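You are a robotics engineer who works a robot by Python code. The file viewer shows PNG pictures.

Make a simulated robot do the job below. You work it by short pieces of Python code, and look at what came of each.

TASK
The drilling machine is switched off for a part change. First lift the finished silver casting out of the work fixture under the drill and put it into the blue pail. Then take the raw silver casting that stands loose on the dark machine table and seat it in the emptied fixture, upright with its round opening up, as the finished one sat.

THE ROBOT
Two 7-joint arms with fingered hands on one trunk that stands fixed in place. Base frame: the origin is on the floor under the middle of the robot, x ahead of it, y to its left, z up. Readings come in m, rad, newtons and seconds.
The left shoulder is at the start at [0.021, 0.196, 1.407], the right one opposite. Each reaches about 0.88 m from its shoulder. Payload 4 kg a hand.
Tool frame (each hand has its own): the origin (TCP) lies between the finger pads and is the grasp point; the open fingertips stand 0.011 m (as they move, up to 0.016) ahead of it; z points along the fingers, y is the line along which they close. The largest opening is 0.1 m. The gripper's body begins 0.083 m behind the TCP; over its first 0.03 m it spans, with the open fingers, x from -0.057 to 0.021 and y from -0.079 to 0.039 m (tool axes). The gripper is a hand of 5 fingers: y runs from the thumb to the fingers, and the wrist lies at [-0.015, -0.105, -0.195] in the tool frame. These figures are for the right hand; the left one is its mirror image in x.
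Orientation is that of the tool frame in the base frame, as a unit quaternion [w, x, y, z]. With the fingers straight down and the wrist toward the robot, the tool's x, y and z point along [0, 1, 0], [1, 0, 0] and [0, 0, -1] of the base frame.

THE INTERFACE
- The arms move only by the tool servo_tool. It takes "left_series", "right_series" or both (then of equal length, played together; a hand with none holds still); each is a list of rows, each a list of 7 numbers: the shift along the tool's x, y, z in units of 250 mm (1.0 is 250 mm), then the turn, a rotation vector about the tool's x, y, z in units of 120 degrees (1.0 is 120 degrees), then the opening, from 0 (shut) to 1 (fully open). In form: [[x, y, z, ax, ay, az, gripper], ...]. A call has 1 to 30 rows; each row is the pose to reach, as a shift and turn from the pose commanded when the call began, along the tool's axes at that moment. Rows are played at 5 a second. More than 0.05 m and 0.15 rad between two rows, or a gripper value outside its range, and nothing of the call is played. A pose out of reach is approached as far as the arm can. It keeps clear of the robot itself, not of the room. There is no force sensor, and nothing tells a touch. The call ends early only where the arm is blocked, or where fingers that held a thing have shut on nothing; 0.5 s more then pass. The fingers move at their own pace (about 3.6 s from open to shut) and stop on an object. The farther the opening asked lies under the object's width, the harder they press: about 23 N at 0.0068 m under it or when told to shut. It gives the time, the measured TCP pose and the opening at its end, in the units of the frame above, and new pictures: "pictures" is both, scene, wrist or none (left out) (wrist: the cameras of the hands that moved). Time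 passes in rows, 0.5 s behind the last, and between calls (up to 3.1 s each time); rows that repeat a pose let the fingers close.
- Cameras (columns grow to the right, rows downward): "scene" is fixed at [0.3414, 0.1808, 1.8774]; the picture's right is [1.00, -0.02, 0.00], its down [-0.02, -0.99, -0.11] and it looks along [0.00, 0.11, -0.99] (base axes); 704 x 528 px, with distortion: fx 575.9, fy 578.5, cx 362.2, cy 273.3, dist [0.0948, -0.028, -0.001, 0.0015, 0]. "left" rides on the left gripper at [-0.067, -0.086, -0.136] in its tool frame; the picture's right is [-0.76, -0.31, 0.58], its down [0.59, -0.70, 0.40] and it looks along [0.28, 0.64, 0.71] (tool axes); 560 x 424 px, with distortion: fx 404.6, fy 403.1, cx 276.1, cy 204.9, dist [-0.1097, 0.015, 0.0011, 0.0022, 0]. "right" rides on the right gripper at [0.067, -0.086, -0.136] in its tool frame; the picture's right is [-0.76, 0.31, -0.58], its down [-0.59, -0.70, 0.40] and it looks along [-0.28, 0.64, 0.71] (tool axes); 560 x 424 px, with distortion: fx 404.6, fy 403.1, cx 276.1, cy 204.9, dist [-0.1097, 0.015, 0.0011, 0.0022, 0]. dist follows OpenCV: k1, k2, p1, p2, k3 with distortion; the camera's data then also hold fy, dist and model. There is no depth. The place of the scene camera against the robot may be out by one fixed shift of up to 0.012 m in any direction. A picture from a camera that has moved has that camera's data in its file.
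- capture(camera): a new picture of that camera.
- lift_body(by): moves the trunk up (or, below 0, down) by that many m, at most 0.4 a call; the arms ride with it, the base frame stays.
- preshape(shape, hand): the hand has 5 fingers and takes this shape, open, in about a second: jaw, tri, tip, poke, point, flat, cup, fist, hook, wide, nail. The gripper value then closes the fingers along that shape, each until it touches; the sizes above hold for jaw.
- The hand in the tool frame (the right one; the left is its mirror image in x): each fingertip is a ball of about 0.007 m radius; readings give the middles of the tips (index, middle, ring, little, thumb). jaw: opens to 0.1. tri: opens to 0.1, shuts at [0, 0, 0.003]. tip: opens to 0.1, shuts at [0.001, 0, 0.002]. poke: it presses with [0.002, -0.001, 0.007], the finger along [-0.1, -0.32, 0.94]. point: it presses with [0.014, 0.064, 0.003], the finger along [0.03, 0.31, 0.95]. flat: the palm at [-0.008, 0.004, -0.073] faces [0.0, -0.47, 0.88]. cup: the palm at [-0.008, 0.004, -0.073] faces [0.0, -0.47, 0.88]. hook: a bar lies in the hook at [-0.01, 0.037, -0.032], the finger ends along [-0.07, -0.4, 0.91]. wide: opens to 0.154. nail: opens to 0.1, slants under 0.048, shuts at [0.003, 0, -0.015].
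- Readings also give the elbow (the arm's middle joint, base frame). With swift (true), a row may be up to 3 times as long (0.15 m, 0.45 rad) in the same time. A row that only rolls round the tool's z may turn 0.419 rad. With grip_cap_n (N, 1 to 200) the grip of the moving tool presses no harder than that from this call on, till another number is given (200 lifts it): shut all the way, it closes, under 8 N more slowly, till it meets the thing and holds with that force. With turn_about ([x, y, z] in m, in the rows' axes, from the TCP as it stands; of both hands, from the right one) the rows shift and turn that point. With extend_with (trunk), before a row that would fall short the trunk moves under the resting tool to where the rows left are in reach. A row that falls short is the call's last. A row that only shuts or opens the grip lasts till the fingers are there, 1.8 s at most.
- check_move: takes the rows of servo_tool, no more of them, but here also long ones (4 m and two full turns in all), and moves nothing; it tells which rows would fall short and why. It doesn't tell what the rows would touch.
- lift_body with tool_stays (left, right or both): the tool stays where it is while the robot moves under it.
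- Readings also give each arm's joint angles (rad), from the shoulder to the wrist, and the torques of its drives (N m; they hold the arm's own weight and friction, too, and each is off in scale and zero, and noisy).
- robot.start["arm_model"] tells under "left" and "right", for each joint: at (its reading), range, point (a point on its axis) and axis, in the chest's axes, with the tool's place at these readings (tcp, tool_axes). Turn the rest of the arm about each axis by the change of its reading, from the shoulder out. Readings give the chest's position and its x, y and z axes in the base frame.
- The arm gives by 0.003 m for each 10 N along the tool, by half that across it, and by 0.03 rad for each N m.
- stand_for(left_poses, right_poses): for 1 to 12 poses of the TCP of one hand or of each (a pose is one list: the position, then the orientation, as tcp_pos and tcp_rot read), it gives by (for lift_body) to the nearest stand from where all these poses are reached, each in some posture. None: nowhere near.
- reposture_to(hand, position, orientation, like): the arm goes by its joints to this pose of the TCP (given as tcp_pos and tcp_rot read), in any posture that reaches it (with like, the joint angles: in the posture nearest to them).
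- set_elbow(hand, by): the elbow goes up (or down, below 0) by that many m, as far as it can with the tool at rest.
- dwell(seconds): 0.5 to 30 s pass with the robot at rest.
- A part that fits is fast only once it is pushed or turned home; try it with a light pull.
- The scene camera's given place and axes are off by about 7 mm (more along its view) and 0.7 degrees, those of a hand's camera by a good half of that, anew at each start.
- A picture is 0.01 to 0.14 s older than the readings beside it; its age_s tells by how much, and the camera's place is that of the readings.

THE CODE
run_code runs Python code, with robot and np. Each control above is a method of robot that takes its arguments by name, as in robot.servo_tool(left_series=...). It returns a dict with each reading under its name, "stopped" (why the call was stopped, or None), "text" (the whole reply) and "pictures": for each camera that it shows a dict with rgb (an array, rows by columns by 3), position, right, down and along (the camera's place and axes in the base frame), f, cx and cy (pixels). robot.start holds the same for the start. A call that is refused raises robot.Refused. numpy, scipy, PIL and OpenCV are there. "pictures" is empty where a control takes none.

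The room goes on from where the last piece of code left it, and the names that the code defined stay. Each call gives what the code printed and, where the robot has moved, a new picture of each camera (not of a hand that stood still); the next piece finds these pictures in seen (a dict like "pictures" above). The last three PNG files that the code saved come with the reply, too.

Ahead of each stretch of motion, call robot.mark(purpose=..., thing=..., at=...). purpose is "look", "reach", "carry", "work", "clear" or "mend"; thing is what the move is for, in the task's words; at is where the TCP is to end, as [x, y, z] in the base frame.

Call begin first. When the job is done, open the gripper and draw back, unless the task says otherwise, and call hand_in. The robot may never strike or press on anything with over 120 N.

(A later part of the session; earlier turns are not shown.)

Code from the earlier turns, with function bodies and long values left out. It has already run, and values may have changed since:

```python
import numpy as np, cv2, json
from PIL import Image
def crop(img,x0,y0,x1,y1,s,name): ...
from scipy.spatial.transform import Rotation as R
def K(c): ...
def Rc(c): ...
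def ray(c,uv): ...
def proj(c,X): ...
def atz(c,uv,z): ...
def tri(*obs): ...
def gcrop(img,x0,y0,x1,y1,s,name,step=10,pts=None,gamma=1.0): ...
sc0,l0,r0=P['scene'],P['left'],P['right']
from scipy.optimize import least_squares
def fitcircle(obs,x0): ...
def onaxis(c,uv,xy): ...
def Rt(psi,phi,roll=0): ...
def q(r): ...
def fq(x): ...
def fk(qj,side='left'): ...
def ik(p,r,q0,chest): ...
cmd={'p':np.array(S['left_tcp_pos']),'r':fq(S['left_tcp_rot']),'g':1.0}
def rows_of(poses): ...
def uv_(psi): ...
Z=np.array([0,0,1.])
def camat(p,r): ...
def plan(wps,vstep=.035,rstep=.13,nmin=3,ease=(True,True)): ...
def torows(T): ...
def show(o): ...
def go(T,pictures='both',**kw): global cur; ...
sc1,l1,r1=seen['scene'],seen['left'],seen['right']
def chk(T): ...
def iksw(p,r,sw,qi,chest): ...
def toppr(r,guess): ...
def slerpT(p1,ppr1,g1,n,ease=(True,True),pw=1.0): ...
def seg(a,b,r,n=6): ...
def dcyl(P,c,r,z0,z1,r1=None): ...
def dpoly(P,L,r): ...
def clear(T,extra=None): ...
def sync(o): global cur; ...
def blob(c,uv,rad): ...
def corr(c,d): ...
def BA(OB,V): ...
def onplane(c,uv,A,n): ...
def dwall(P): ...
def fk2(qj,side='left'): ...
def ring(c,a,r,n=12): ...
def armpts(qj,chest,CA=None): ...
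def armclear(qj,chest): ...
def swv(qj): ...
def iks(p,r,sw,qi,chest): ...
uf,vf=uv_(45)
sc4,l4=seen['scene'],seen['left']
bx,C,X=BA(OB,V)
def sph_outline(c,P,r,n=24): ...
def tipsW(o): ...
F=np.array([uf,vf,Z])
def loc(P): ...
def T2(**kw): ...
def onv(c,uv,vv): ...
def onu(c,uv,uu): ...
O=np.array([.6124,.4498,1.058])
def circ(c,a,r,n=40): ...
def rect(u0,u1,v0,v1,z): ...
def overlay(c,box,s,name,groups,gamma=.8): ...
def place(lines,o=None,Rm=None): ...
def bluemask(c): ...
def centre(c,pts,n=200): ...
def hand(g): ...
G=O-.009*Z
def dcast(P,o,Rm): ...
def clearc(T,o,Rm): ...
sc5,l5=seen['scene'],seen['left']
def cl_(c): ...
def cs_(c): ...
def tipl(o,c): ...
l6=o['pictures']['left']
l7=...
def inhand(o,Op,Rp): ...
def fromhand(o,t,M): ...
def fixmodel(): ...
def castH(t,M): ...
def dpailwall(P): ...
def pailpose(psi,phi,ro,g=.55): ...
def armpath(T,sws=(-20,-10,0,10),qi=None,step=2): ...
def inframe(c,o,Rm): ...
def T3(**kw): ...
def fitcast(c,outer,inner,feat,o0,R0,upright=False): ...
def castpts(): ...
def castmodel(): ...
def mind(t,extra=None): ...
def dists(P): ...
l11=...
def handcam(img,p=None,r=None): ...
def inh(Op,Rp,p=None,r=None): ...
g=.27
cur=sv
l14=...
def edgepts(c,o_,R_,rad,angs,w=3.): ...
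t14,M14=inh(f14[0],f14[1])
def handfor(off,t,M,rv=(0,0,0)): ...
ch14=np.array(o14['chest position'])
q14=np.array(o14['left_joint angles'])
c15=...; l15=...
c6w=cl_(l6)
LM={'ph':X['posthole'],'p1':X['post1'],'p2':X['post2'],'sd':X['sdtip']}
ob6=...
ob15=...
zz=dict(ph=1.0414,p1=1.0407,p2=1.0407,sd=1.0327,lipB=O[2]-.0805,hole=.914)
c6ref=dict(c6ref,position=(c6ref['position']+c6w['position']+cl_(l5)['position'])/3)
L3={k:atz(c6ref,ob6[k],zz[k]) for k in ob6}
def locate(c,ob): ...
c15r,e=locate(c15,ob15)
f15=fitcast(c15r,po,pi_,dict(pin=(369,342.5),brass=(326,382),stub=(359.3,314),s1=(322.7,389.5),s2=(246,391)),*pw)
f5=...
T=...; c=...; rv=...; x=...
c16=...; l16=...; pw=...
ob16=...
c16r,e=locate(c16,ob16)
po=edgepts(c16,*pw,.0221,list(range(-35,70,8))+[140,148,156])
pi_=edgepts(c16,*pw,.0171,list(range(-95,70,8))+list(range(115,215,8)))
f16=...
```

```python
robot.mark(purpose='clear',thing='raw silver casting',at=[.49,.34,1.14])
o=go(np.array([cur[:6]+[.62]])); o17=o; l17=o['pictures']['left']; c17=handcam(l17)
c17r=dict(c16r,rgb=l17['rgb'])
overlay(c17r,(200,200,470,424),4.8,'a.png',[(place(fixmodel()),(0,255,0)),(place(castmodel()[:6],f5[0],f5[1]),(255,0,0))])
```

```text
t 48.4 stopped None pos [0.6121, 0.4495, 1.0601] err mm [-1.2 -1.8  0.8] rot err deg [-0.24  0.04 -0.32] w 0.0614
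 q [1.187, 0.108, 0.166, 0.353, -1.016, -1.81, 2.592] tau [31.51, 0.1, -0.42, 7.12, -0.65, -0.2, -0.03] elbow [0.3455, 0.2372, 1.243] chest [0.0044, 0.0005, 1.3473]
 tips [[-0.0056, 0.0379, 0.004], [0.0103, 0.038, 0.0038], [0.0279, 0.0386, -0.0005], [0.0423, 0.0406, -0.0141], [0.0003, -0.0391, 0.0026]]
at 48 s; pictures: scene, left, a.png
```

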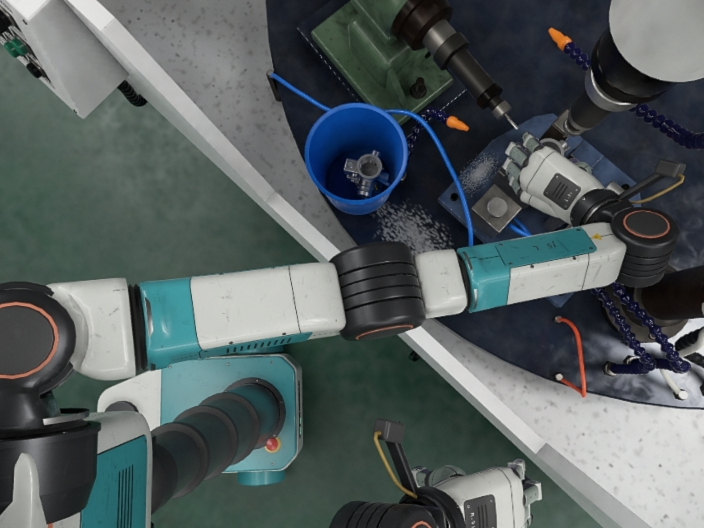

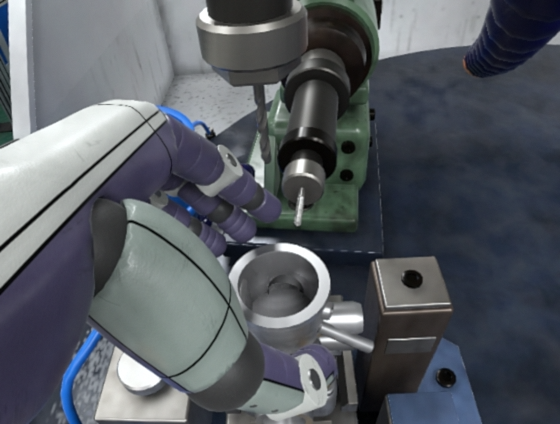

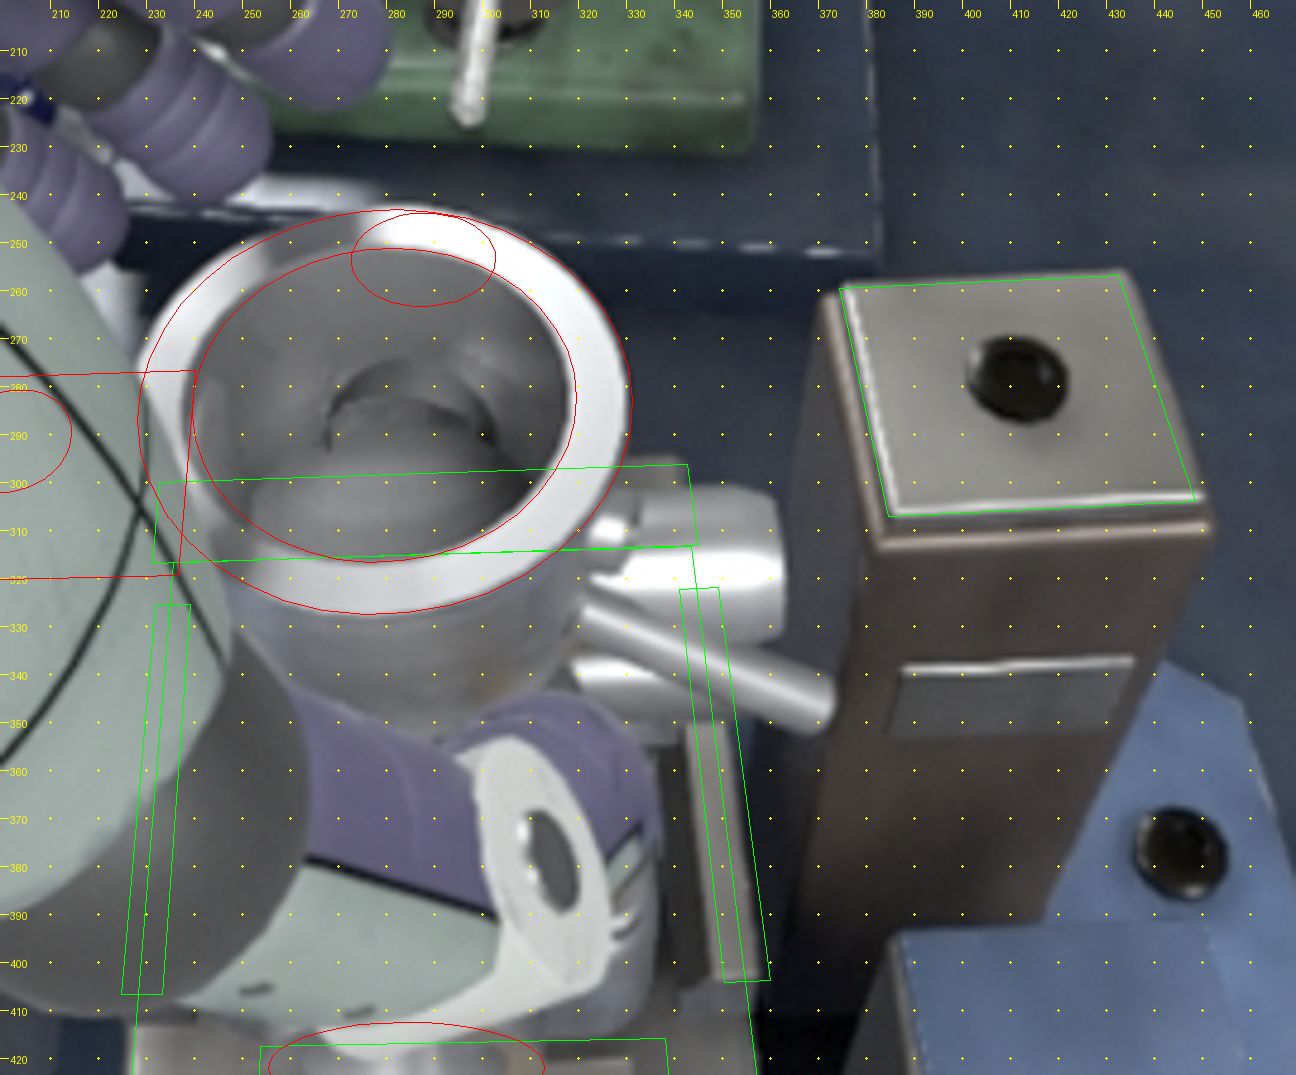

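```python
P0=np.array(cur[:3])
T=plan([list(P0-.016*uf+.012*Z)+[58,55,-6,.62],list(P0-.06*uf+.04*Z)+[50,54,-3,.7],[.49,.34,1.14,22,54,0,1.0]],vstep=.018,rstep=.08)
T1=T.copy(); T1[:,6]=1
c=chk(T); cl=clear(T); cl1=clear(T1); cc=clearc(T,O,F.T); ap=armpath(T,(-20,0,10,20,30)); print(len(T),c,cl,cl1,cc,ap,sep='\n')
if c.startswith('every') and min(v[0] for v in list(cl.values())+list(cl1.values()))>.011 and min(v[0] for v in cc.values())>4 and min(ap.values())>.04:
    o=go(T); l18=o['pictures']['left']; sc18=o['pictures']['scene']; print(swv(o['left_joint angles']),armclear(o['left_joint angles'],o['chest position']))
    Image.fromarray(np.hstack([sc0['rgb'][120:210,490:580],sc18['rgb'][120:210,490:580]])).resize((1440,720),Image.BICUBIC).save('a.png')
    Image.fromarray(np.hstack([sc4['rgb'][90:225,290:425],sc18['rgb'][90:225,290:425]])).resize((1350,675),Image.BICUBIC).save('b.png')
    Image.fromarray(np.hstack([s_['rgb'][0:130,0:150] for s_ in (sc0,sc1,sc18)])).resize((1350,390),Image.BICUBIC).save('c.png')
```

```text
13
every row is in reach
{'drill': (0.018, 0.0, [-0.007, 0.008, -0.086]), 'post': (0.04, 0.0, [0.0, -0.038, 0.003]), 'side': (0.033, 0.0, [-0.006, 0.038, 0.002])}
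{'drill': (0.018, 0.0, [-0.007, 0.008, -0.086]), 'post': (0.05, 0.0, [0.0, -0.057, 0.003]), 'side': (0.03, 0.0, [-0.006, 0.057, 0.002]), 'clamp': (0.055, 0.0, [0.0, -0.057, 0.003]), 'nozzL': (0.052, 0.0, [0.028, 0.057, 0.001])}
{'barrel': (np.float64(5.3), 0, [0.0, -0.038, 0.003]), 'block': (np.float64(14.8), 0, [0.043, 0.038, -0.014]), 'small': (np.float64(17.7), 0, [0.01, 0.038, 0.004]), 'big': (np.float64(14.2), 0, [0.0, -0.038, 0.003]), 'knob': (np.float64(18.9), 1, [0.0, -0.038, 0.003])}
{-20: 0.126, 0: 0.092, 10: 0.079, 20: 0.082, 30: 0.079}
t 51.5 stopped None pos [0.4877, 0.3384, 1.141] err mm [-2.3 -1.6  1. ] rot err deg [0.08 0.07 0.09] w 0.0993
 q [0.459, 0.035, -0.031, 2.066, -0.901, -2.016, 1.571] tau [19.8, -0.29, 0.85, 4.74, -0.41, 0.91, -0.05] elbow [0.1988, 0.2073, 1.0517] chest [0.0044, 0.0004, 1.3473]
 tips [[-0.0055, 0.0553, -0.0005], [0.0111, 0.0575, 0.0029], [0.0286, 0.0586, 0.0006], [0.0428, 0.0534, -0.0216], [0.0006, -0.0587, 0.0029]]
2.6096419668560733 {'upper': 0.181, 'elbow': 0.091, 'fore': 0.097, 'wrist': 0.247}
at 51 s; pictures: scene, left, a.png, b.png, c.png
```

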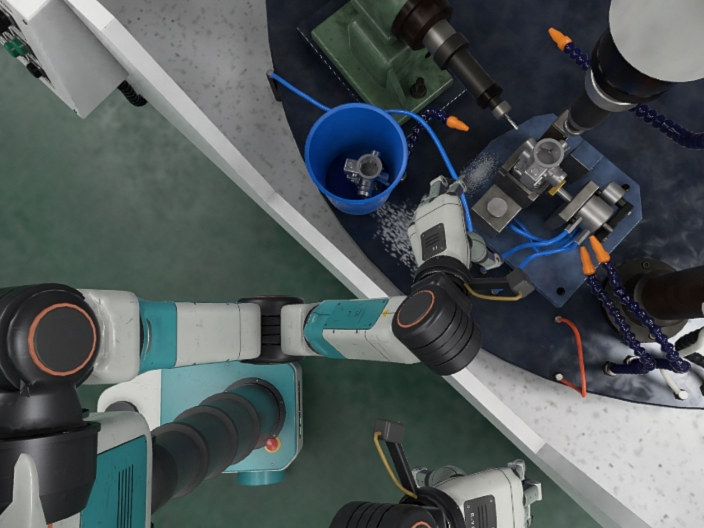

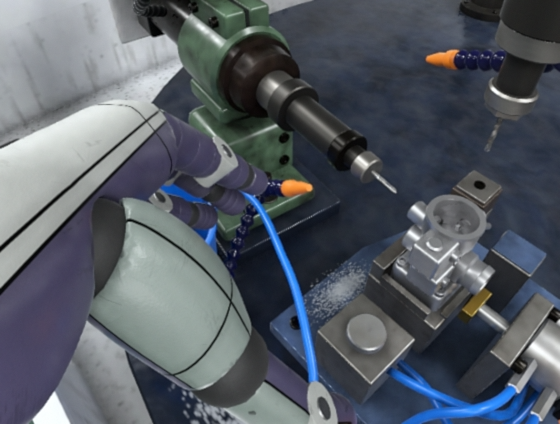

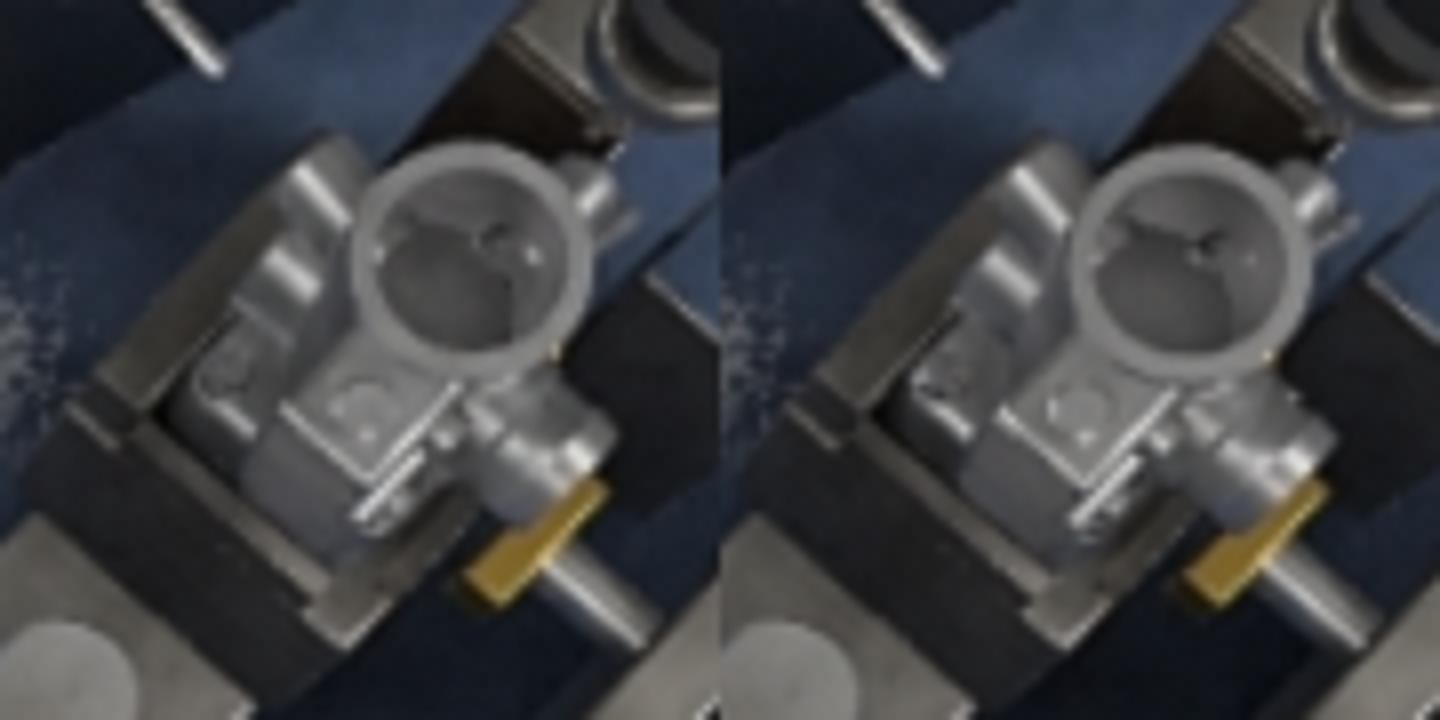

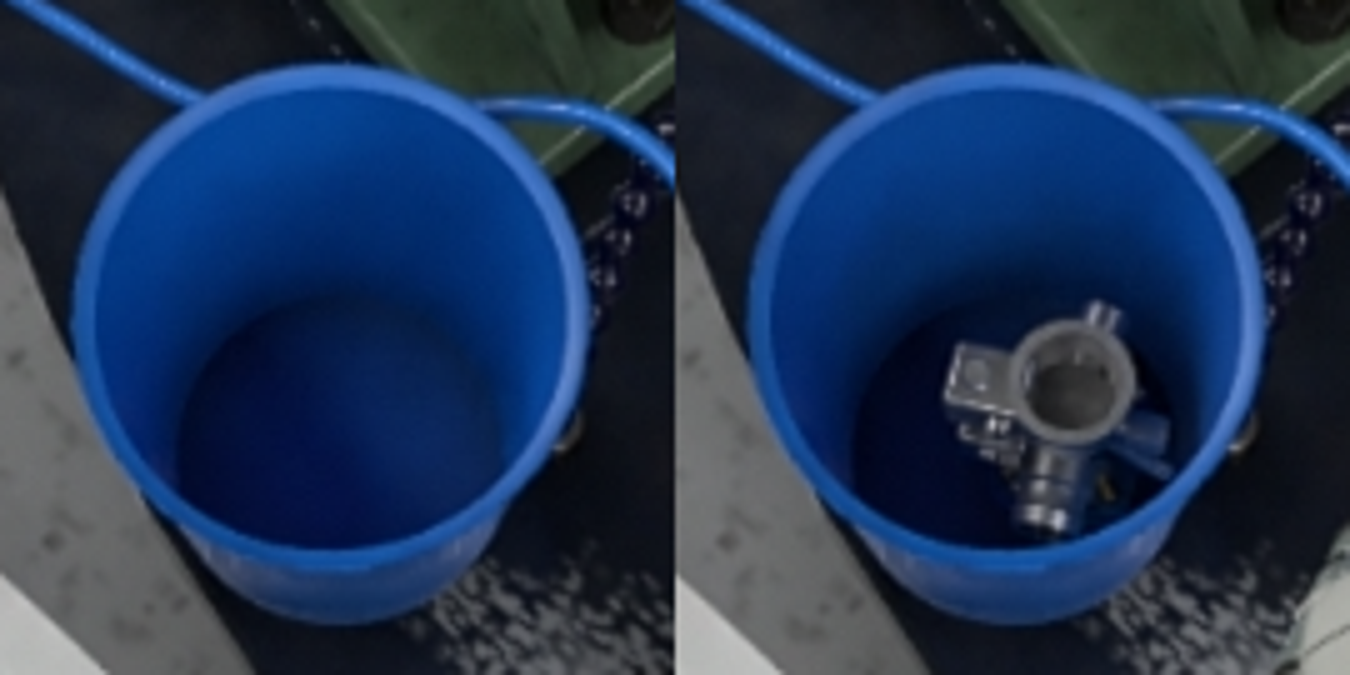

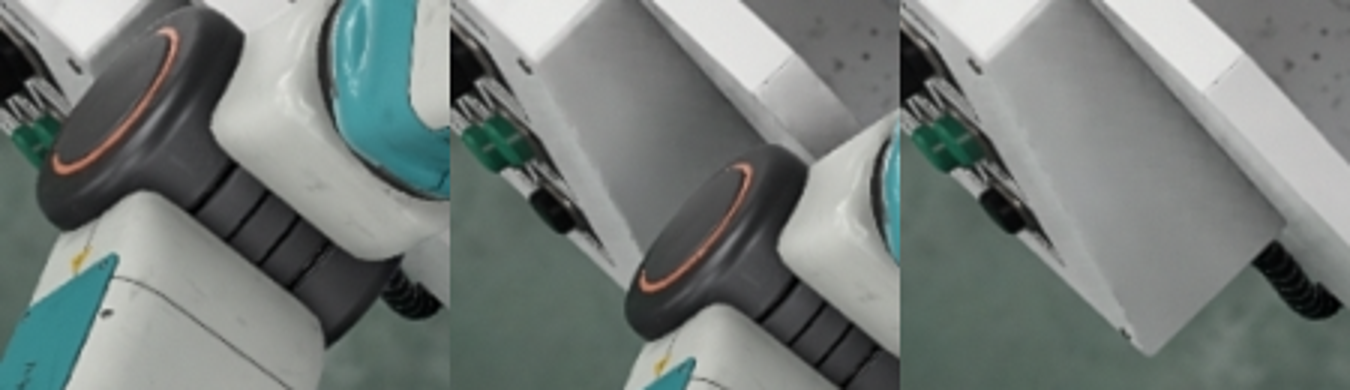

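Request:
hand_in()

```text
Handed in.
```

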